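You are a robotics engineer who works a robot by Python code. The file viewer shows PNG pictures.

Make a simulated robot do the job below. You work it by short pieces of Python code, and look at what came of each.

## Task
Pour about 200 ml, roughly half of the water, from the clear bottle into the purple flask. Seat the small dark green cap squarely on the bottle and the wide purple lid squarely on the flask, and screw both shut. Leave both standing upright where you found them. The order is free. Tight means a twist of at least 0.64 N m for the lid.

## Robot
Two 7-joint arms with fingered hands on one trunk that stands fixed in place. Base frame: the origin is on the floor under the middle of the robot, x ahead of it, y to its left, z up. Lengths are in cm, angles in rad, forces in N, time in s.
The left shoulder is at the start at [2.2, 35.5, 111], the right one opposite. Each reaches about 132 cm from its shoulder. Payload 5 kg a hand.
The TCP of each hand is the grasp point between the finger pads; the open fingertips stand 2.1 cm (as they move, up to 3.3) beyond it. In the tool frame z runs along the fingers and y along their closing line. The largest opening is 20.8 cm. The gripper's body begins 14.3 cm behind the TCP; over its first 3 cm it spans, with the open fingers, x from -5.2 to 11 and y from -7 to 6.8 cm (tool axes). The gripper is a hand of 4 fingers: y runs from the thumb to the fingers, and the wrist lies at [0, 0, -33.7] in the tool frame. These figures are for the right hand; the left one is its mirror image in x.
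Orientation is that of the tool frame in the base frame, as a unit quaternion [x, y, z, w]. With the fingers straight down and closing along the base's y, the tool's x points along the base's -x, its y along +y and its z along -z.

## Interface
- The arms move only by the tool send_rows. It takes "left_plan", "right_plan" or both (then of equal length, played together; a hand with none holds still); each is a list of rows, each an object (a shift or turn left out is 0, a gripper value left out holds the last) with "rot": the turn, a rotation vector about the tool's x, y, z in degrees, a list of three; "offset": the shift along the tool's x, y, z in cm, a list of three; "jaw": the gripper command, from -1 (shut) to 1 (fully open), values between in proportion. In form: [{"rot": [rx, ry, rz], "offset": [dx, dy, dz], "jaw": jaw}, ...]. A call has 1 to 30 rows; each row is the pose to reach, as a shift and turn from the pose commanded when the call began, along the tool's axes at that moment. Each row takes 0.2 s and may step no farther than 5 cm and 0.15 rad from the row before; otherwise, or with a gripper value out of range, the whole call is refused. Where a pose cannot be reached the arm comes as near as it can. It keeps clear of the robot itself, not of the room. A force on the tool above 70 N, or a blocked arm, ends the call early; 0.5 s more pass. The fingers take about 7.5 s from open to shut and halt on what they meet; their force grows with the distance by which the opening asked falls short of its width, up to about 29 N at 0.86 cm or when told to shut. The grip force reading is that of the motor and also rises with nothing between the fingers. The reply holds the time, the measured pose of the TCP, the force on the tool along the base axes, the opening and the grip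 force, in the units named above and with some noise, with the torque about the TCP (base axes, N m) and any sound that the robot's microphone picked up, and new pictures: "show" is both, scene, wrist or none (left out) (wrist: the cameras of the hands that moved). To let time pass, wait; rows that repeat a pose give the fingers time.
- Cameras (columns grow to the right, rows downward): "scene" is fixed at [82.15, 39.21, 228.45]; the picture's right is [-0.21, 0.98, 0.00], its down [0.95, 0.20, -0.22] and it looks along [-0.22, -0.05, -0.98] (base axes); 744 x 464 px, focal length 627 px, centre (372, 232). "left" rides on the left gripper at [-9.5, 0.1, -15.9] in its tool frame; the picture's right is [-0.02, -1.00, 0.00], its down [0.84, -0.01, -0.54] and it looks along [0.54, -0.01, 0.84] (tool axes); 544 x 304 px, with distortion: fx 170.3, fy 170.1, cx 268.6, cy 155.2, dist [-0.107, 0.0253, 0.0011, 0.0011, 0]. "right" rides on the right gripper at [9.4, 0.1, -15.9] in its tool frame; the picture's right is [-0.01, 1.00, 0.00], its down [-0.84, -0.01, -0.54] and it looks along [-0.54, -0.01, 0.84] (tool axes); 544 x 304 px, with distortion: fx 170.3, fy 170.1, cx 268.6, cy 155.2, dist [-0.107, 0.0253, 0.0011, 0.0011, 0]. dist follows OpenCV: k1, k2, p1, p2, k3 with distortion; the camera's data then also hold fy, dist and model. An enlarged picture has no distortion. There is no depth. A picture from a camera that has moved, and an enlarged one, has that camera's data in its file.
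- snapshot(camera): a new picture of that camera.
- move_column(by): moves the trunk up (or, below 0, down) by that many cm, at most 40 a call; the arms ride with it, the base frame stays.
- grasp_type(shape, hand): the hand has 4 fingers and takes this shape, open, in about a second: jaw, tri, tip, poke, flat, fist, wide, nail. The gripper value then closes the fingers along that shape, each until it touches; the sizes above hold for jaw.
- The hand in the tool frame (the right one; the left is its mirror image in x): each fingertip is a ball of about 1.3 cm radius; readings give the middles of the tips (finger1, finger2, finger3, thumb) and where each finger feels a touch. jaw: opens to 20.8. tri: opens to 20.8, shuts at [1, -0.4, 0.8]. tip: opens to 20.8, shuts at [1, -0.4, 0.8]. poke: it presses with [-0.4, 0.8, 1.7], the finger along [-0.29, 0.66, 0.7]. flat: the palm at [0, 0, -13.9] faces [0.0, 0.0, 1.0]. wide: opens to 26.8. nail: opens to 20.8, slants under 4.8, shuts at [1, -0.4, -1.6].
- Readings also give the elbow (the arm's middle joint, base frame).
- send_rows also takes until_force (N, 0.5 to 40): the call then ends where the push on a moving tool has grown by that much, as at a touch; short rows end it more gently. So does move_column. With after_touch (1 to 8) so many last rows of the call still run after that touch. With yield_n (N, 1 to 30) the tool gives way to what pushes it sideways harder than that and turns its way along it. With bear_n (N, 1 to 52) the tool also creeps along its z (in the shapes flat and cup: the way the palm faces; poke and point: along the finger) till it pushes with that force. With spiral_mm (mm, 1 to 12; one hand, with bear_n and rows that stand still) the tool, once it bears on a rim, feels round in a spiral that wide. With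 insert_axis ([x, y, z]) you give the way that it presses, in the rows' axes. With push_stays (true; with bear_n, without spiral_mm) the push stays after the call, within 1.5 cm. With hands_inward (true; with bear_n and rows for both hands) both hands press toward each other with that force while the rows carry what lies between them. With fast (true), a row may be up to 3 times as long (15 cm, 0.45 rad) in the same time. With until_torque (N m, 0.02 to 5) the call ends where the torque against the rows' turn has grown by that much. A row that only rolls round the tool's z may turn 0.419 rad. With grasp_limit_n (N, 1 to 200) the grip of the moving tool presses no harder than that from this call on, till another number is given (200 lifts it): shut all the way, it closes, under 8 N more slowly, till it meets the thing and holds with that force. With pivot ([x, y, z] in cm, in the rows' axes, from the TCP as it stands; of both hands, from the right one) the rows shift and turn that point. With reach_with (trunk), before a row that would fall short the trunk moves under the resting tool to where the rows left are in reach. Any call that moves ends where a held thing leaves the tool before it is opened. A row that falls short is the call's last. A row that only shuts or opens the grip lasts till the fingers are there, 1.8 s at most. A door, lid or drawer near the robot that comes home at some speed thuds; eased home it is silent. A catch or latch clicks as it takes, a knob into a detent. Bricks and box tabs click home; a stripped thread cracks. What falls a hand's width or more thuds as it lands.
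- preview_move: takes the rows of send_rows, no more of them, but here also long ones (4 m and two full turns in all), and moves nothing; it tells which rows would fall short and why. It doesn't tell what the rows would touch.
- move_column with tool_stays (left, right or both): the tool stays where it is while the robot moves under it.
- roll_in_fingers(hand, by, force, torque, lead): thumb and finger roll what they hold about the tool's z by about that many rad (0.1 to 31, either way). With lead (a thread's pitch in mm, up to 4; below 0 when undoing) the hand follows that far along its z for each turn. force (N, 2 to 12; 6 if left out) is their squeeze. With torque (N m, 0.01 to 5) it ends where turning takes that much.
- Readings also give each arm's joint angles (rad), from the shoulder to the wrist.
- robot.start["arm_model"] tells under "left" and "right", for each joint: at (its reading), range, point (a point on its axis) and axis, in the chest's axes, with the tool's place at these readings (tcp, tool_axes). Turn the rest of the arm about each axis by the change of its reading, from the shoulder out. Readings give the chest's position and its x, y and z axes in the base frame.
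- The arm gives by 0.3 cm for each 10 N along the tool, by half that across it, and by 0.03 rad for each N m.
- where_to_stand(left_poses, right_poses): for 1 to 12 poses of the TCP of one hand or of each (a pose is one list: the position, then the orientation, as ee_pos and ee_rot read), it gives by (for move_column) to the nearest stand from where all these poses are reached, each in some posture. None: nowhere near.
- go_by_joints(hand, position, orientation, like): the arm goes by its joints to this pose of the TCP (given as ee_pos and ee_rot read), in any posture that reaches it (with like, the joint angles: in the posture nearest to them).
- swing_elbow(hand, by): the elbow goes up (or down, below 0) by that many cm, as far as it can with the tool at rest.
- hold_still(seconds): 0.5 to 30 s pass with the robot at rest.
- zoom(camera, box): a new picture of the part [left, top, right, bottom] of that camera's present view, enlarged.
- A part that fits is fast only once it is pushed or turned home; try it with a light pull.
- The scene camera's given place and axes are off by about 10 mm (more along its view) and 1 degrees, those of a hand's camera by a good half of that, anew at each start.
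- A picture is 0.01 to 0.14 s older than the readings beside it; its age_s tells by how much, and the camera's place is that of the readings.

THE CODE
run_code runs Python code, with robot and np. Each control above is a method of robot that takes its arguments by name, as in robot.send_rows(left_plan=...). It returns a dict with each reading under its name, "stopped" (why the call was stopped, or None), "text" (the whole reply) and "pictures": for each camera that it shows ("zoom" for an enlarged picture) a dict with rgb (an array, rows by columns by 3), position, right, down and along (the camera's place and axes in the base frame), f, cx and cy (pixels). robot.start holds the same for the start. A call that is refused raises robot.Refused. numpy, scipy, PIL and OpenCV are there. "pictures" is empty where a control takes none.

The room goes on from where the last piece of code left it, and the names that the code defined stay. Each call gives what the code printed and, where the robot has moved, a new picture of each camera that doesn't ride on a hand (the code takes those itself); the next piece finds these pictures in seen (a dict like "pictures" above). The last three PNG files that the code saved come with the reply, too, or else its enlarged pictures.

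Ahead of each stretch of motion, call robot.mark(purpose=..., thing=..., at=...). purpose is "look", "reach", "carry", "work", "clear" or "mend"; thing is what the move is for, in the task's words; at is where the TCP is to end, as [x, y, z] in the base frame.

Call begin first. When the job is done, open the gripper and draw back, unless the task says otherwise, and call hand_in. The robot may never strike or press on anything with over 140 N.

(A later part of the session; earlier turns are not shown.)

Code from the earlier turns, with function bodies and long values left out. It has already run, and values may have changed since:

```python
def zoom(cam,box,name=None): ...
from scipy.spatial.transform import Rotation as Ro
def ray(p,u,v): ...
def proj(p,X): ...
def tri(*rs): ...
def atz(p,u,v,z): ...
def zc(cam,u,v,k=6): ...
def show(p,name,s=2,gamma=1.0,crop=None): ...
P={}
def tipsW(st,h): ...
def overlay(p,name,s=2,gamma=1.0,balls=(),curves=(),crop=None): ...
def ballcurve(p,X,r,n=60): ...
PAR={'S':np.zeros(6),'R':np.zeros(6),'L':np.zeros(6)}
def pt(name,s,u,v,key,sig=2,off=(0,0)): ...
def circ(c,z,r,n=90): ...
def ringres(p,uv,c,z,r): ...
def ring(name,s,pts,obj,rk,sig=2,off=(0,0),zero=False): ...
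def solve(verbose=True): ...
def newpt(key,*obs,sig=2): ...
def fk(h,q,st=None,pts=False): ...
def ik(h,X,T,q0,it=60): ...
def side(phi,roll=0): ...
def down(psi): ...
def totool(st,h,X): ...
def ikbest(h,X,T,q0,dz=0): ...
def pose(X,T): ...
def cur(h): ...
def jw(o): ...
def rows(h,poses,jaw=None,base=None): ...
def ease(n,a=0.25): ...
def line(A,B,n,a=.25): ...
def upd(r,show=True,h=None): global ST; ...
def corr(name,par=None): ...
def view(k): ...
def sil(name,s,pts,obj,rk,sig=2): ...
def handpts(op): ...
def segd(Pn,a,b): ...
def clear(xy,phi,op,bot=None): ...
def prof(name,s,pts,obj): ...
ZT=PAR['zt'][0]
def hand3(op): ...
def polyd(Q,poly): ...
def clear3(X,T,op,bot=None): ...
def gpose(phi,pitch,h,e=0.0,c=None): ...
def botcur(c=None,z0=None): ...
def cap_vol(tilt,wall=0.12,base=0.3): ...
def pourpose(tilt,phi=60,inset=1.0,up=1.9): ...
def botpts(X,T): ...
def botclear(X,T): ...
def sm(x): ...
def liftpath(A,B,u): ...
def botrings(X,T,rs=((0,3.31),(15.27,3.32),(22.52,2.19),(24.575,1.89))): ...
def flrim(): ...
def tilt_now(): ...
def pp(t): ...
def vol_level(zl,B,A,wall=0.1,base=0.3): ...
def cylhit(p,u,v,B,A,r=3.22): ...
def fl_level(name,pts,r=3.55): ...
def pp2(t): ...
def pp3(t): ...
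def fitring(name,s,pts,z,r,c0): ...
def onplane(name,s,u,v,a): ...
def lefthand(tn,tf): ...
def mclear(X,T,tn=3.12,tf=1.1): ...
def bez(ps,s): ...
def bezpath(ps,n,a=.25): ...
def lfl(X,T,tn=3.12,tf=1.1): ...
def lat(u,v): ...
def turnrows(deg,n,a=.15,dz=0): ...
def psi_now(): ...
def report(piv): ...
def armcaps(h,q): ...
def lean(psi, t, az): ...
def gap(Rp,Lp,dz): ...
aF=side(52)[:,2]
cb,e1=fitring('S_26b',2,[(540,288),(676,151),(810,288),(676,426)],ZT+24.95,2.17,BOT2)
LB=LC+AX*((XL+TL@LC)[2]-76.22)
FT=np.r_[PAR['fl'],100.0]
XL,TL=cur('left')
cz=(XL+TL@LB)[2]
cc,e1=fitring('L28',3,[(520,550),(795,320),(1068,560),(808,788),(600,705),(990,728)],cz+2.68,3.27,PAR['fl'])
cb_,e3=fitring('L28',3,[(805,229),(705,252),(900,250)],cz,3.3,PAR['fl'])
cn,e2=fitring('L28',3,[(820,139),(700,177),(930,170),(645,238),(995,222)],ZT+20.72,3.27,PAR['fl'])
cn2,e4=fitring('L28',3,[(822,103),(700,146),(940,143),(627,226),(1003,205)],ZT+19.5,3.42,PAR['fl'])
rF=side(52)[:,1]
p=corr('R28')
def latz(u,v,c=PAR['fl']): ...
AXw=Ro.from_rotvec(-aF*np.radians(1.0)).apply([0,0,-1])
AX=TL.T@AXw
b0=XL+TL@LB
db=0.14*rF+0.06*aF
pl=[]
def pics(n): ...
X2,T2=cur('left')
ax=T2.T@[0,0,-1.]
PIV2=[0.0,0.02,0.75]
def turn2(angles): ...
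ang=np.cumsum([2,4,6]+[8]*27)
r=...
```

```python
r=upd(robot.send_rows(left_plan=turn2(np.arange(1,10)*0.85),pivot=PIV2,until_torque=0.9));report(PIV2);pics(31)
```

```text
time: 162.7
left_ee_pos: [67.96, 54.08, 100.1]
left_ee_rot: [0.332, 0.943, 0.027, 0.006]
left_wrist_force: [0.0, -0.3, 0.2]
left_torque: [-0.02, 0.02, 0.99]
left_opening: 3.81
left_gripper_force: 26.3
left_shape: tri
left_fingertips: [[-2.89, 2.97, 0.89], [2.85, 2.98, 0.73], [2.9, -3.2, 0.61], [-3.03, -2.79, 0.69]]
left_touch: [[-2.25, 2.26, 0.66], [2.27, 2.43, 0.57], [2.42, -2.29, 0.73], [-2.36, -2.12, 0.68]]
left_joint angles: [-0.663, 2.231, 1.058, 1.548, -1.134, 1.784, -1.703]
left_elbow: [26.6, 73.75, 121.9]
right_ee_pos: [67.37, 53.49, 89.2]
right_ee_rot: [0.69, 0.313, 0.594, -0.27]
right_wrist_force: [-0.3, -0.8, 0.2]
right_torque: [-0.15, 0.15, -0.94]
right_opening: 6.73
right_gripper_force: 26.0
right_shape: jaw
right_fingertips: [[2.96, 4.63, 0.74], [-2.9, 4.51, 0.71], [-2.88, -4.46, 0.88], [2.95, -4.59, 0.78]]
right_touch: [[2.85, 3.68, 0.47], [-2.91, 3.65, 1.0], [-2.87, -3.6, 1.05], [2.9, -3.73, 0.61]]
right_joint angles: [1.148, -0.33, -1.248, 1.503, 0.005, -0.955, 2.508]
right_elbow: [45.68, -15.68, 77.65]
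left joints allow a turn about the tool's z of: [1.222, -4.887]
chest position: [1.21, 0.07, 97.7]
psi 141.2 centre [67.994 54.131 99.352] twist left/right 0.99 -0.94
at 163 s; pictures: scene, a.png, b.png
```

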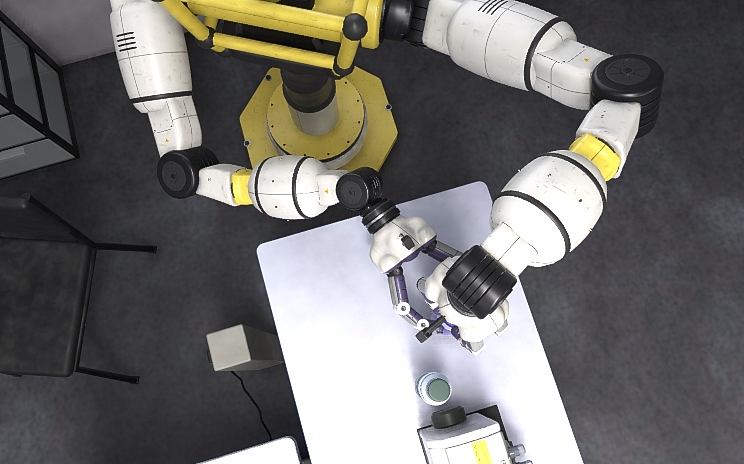

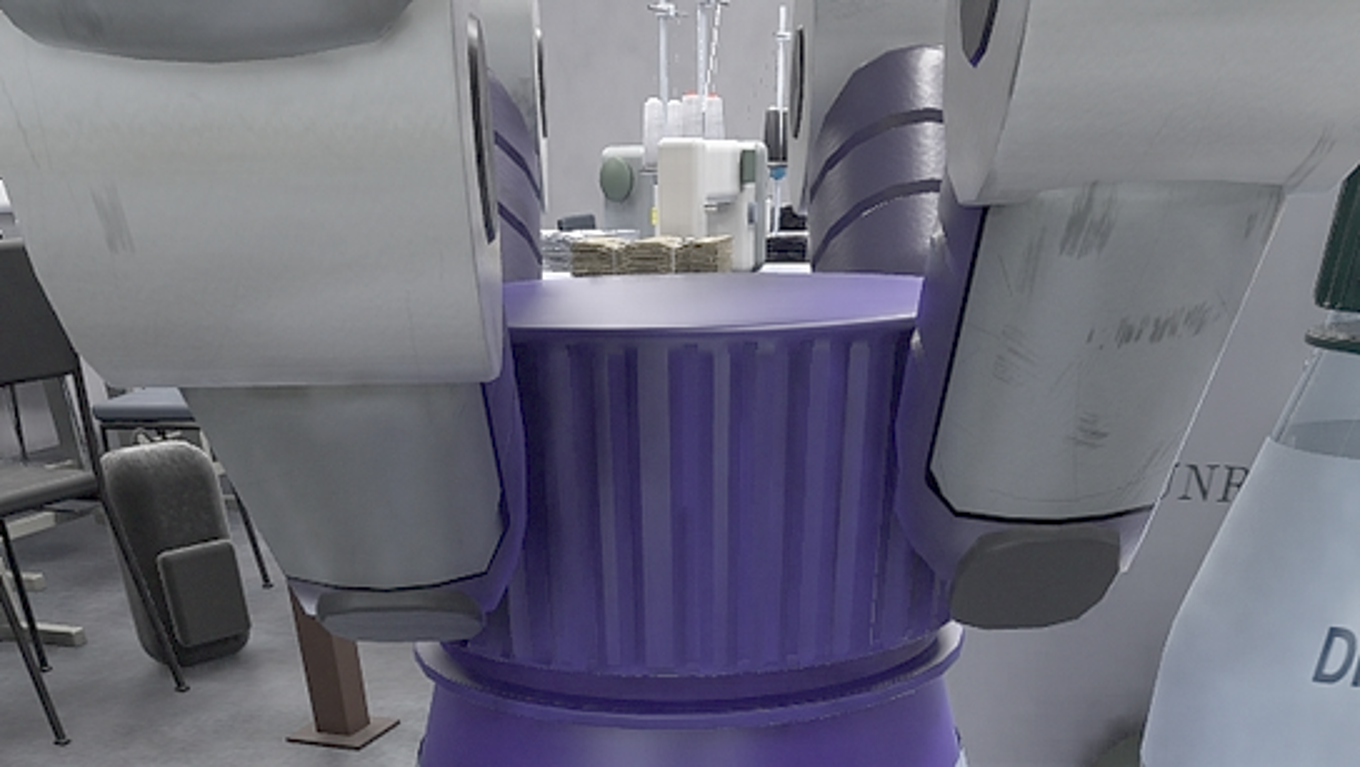

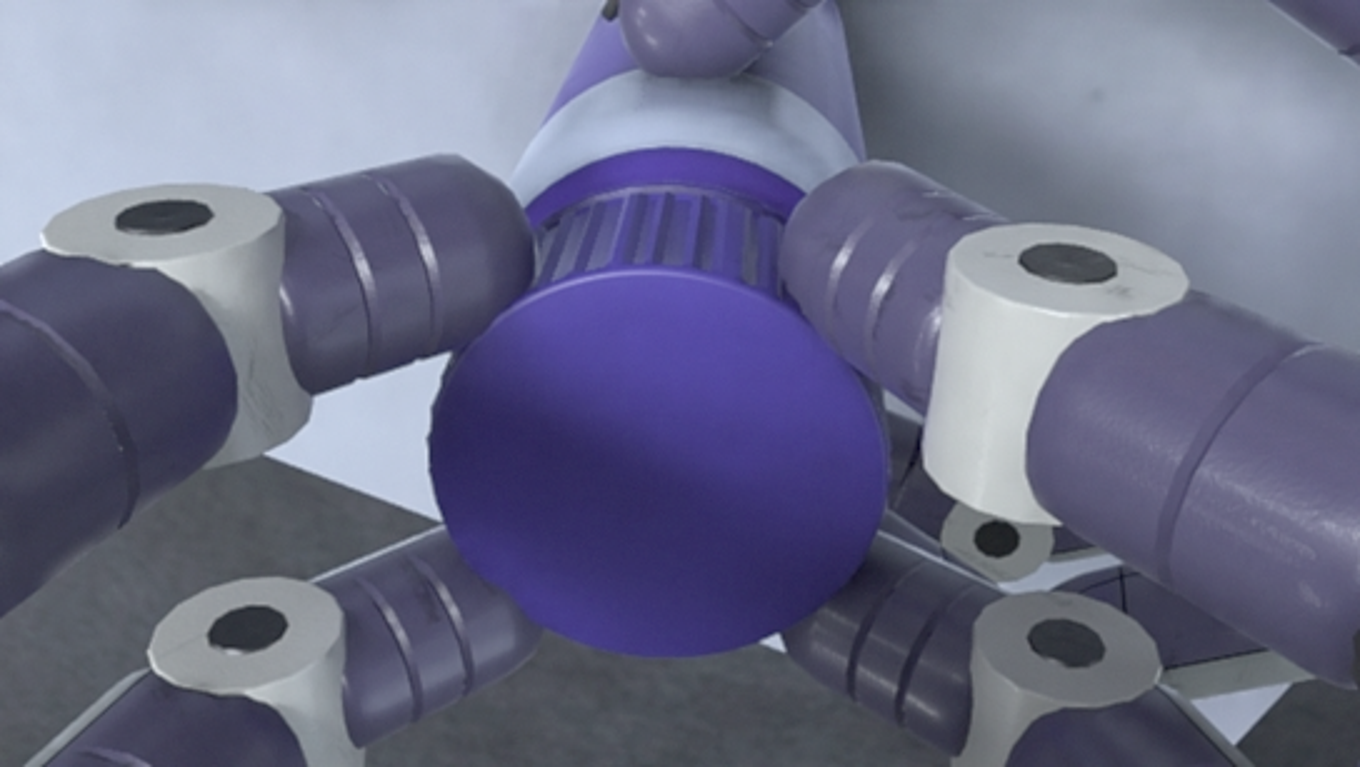

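```python
robot.mark(purpose='clear',thing='wide purple lid and purple flask',at=[56.0,64.0,111.0])
r=upd(robot.send_rows(left_plan=[{'jaw':jw(7.5)}]),False);print(r['left_opening'],r.get('left_touch'),r['right_wrist_force'],r['right_torque'])
r=upd(robot.send_rows(right_plan=[{'jaw':jw(10.5)}]),False);print(r['right_opening'],r.get('right_touch'))
XL,TL=cur('left');XR,TR=cur('right');aR=TR[:,2]*[1,1,0];aR/=np.linalg.norm(aR)
Xs,e=bezpath([XL,XL+[0,0,9],XL+[-2,2,11],[56,64,111]],18,.3)
plL=[(X,TL) for X in Xs];plR=line((XR,TR),(XR-15*aR+[2,-1,2],TR),18,.3)
pv=robot.preview_move(right_plan=rows('right',plR),left_plan=rows('left',plL))['text'];print(pv,min(clear3(X,T,10.5,cb)[0] for X,T in plR))
if pv.startswith('every') and 'right_touch' not in r:
    r=upd(robot.send_rows(right_plan=rows('right',plR,1),left_plan=rows('left',plL,[jw(7.5)]*5+[1]*13)))
    show(zoom('right',[200,0,380,170]),'a.png',3,.7);show(zoom('right',[230,20,360,90]),'b.png',3,.6);P['S_end']=zoom('scene',[360,280,500,435])
    overlay(corr('S_end'),'c.png',2,.8,curves=[circ(PAR['fl'],100.3,3.27),circ(PAR['bot'],101.25,2.17)])
```

```text
7.6 None [-0.2, 0.0, 0.7] [-0.1, 0.16, 0.01]
10.52 None
every row is in reach
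left fingertips at the last pose, as now bent (base frame): [[61.4, 66.1, 110.4], [56.9, 69.8, 110.5], [50.6, 62.0, 109.9], [55.1, 58.3, 109.9]]
right fingertips at the last pose, as now bent (base frame): [[65.7, 37.9, 93.9], [65.1, 37.2, 88.2], [55.0, 45.5, 88.2], [55.5, 46.2, 94.0]] 1.32
time: 169.2
left_ee_pos: [55.88, 63.99, 110.99]
left_ee_rot: [0.332, 0.943, 0.027, 0.005]
left_wrist_force: [0.1, -0.5, 0.4]
left_torque: [-0.02, 0.0, -0.02]
left_opening: 20.7
left_gripper_force: 0.1
left_shape: tri
left_fingertips: [[-2.95, 11.69, 0.77], [2.91, 11.79, 0.77], [2.98, -11.75, 0.75], [-2.95, -11.68, 0.76]]
left_joint angles: [-0.117, 2.248, 0.539, 1.555, -0.937, 1.827, -1.937]
left_elbow: [11.65, 74.05, 129.94]
right_ee_pos: [59.85, 41.02, 91.1]
right_ee_rot: [0.683, 0.323, 0.593, -0.28]
right_wrist_force: [0.6, -0.5, 0.1]
right_torque: [0.0, 0.0, 0.0]
right_opening: 20.7
right_gripper_force: 0.0
right_shape: jaw
right_fingertips: [[2.83, 11.69, 0.8], [-2.93, 11.72, 0.91], [-2.91, -11.61, 0.77], [3.02, -11.66, 0.79]]
right_joint angles: [1.105, -0.127, -1.241, 1.932, 0.049, -1.15, 2.489]
right_elbow: [47.41, -25.65, 73.84]
left joints allow a turn about the tool's z of: [1.047, -5.061]
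right joints allow a turn about the tool's z of: [0.873, -2.793]
chest position: [1.21, 0.07, 97.66]
at 169 s; pictures: scene, a.png, b.png, c.png
```

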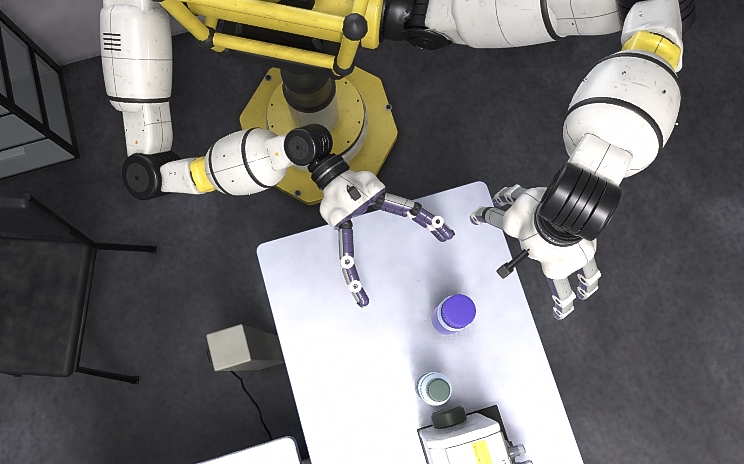

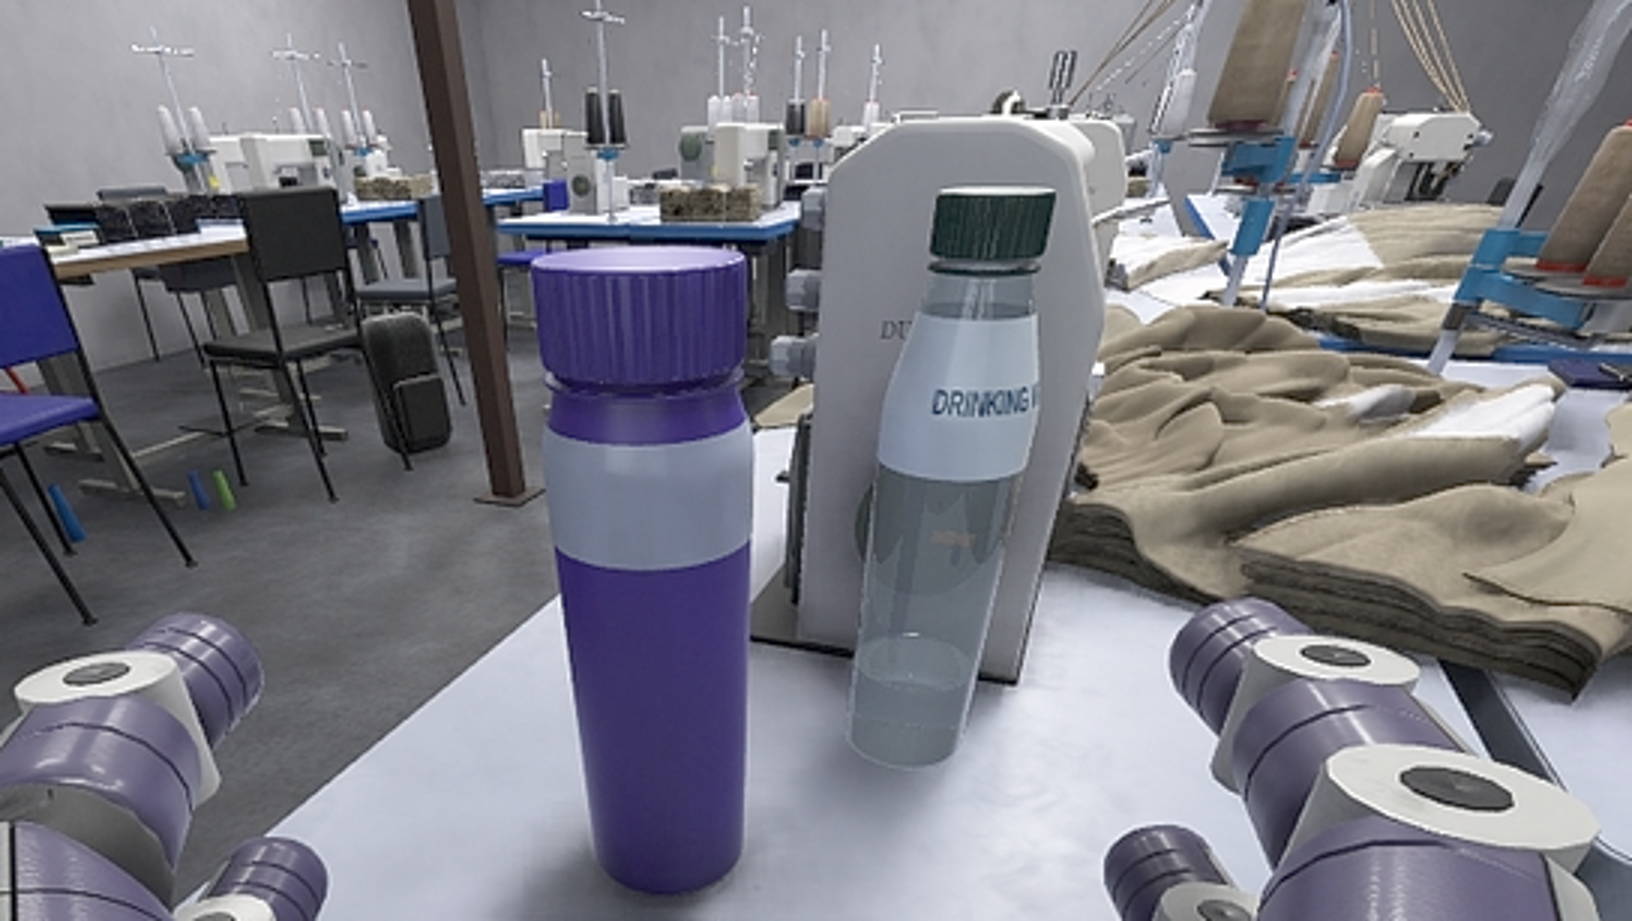

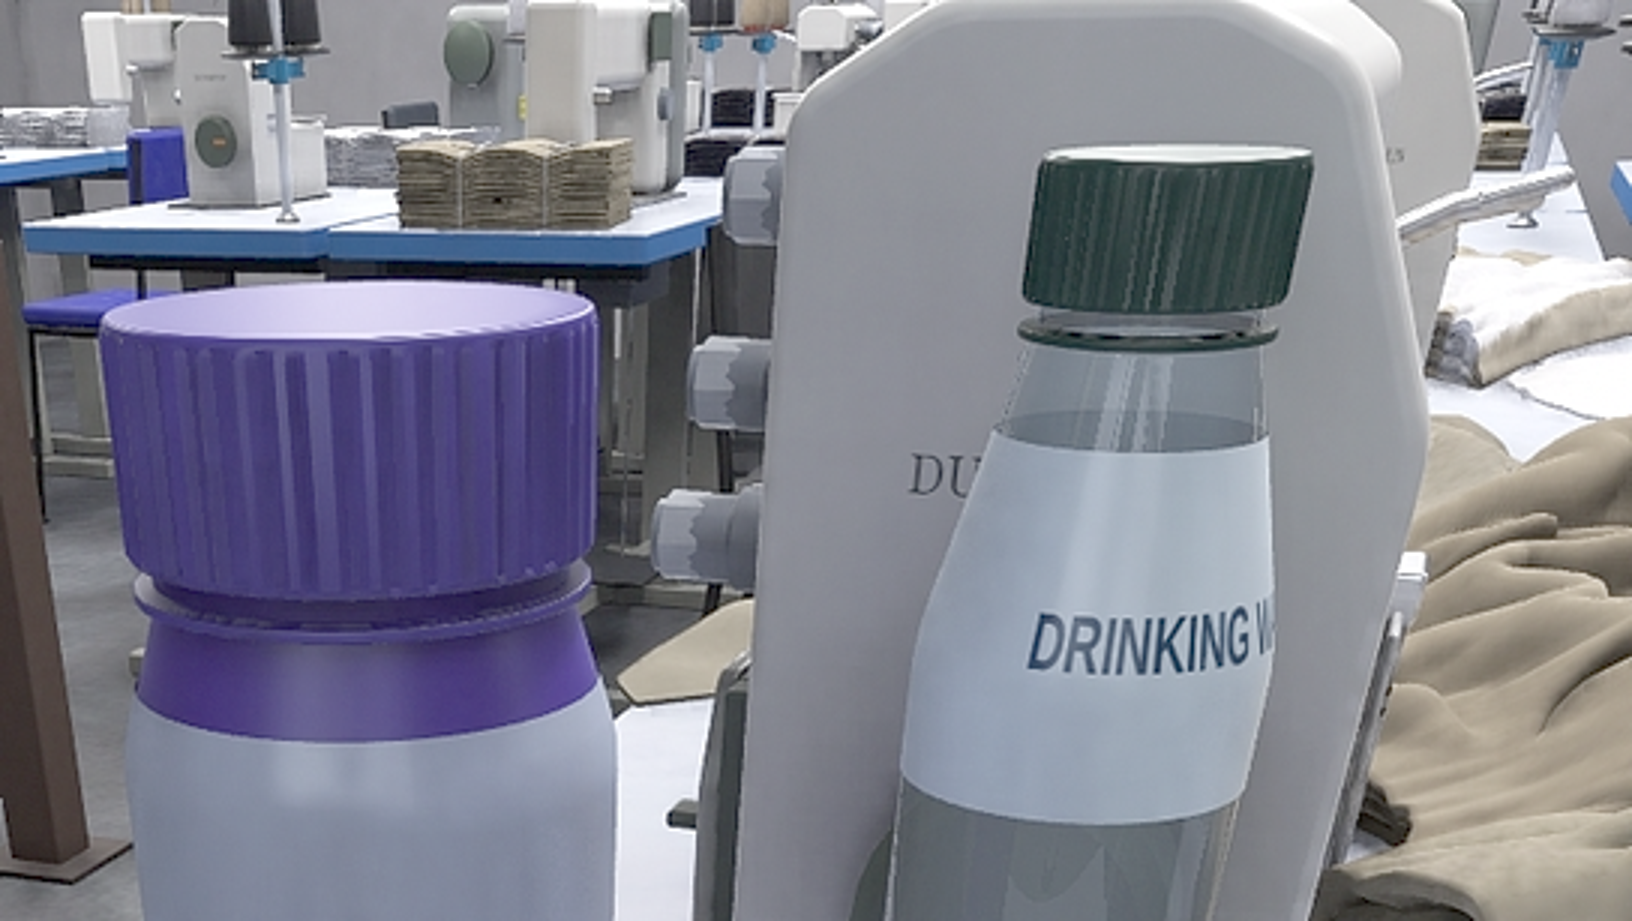

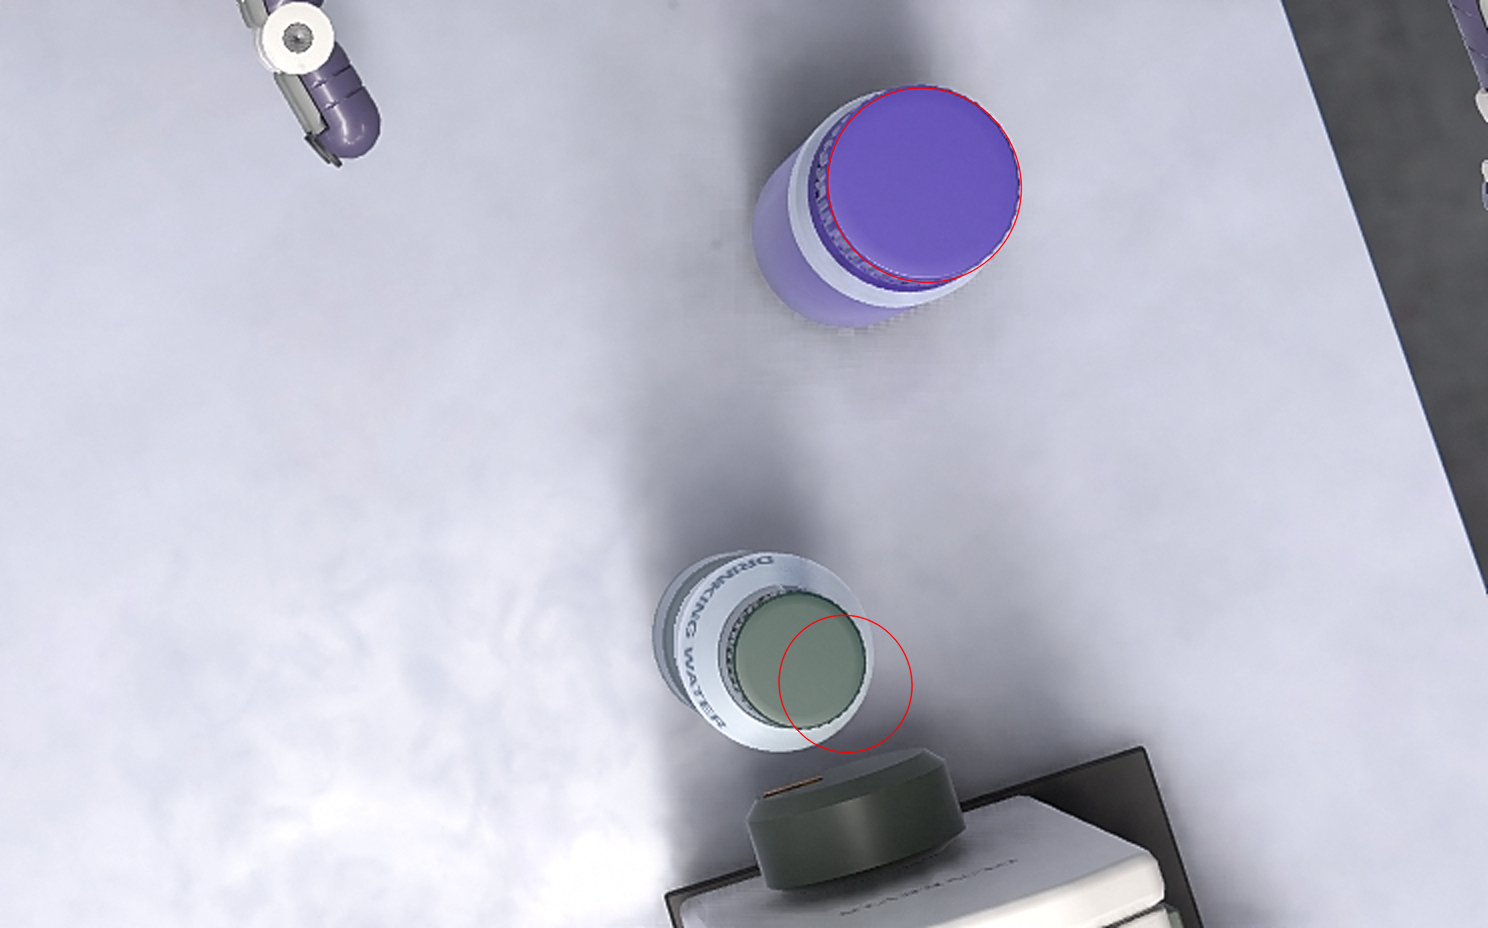

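Request:
hand_in()

```text
Handed in.
```

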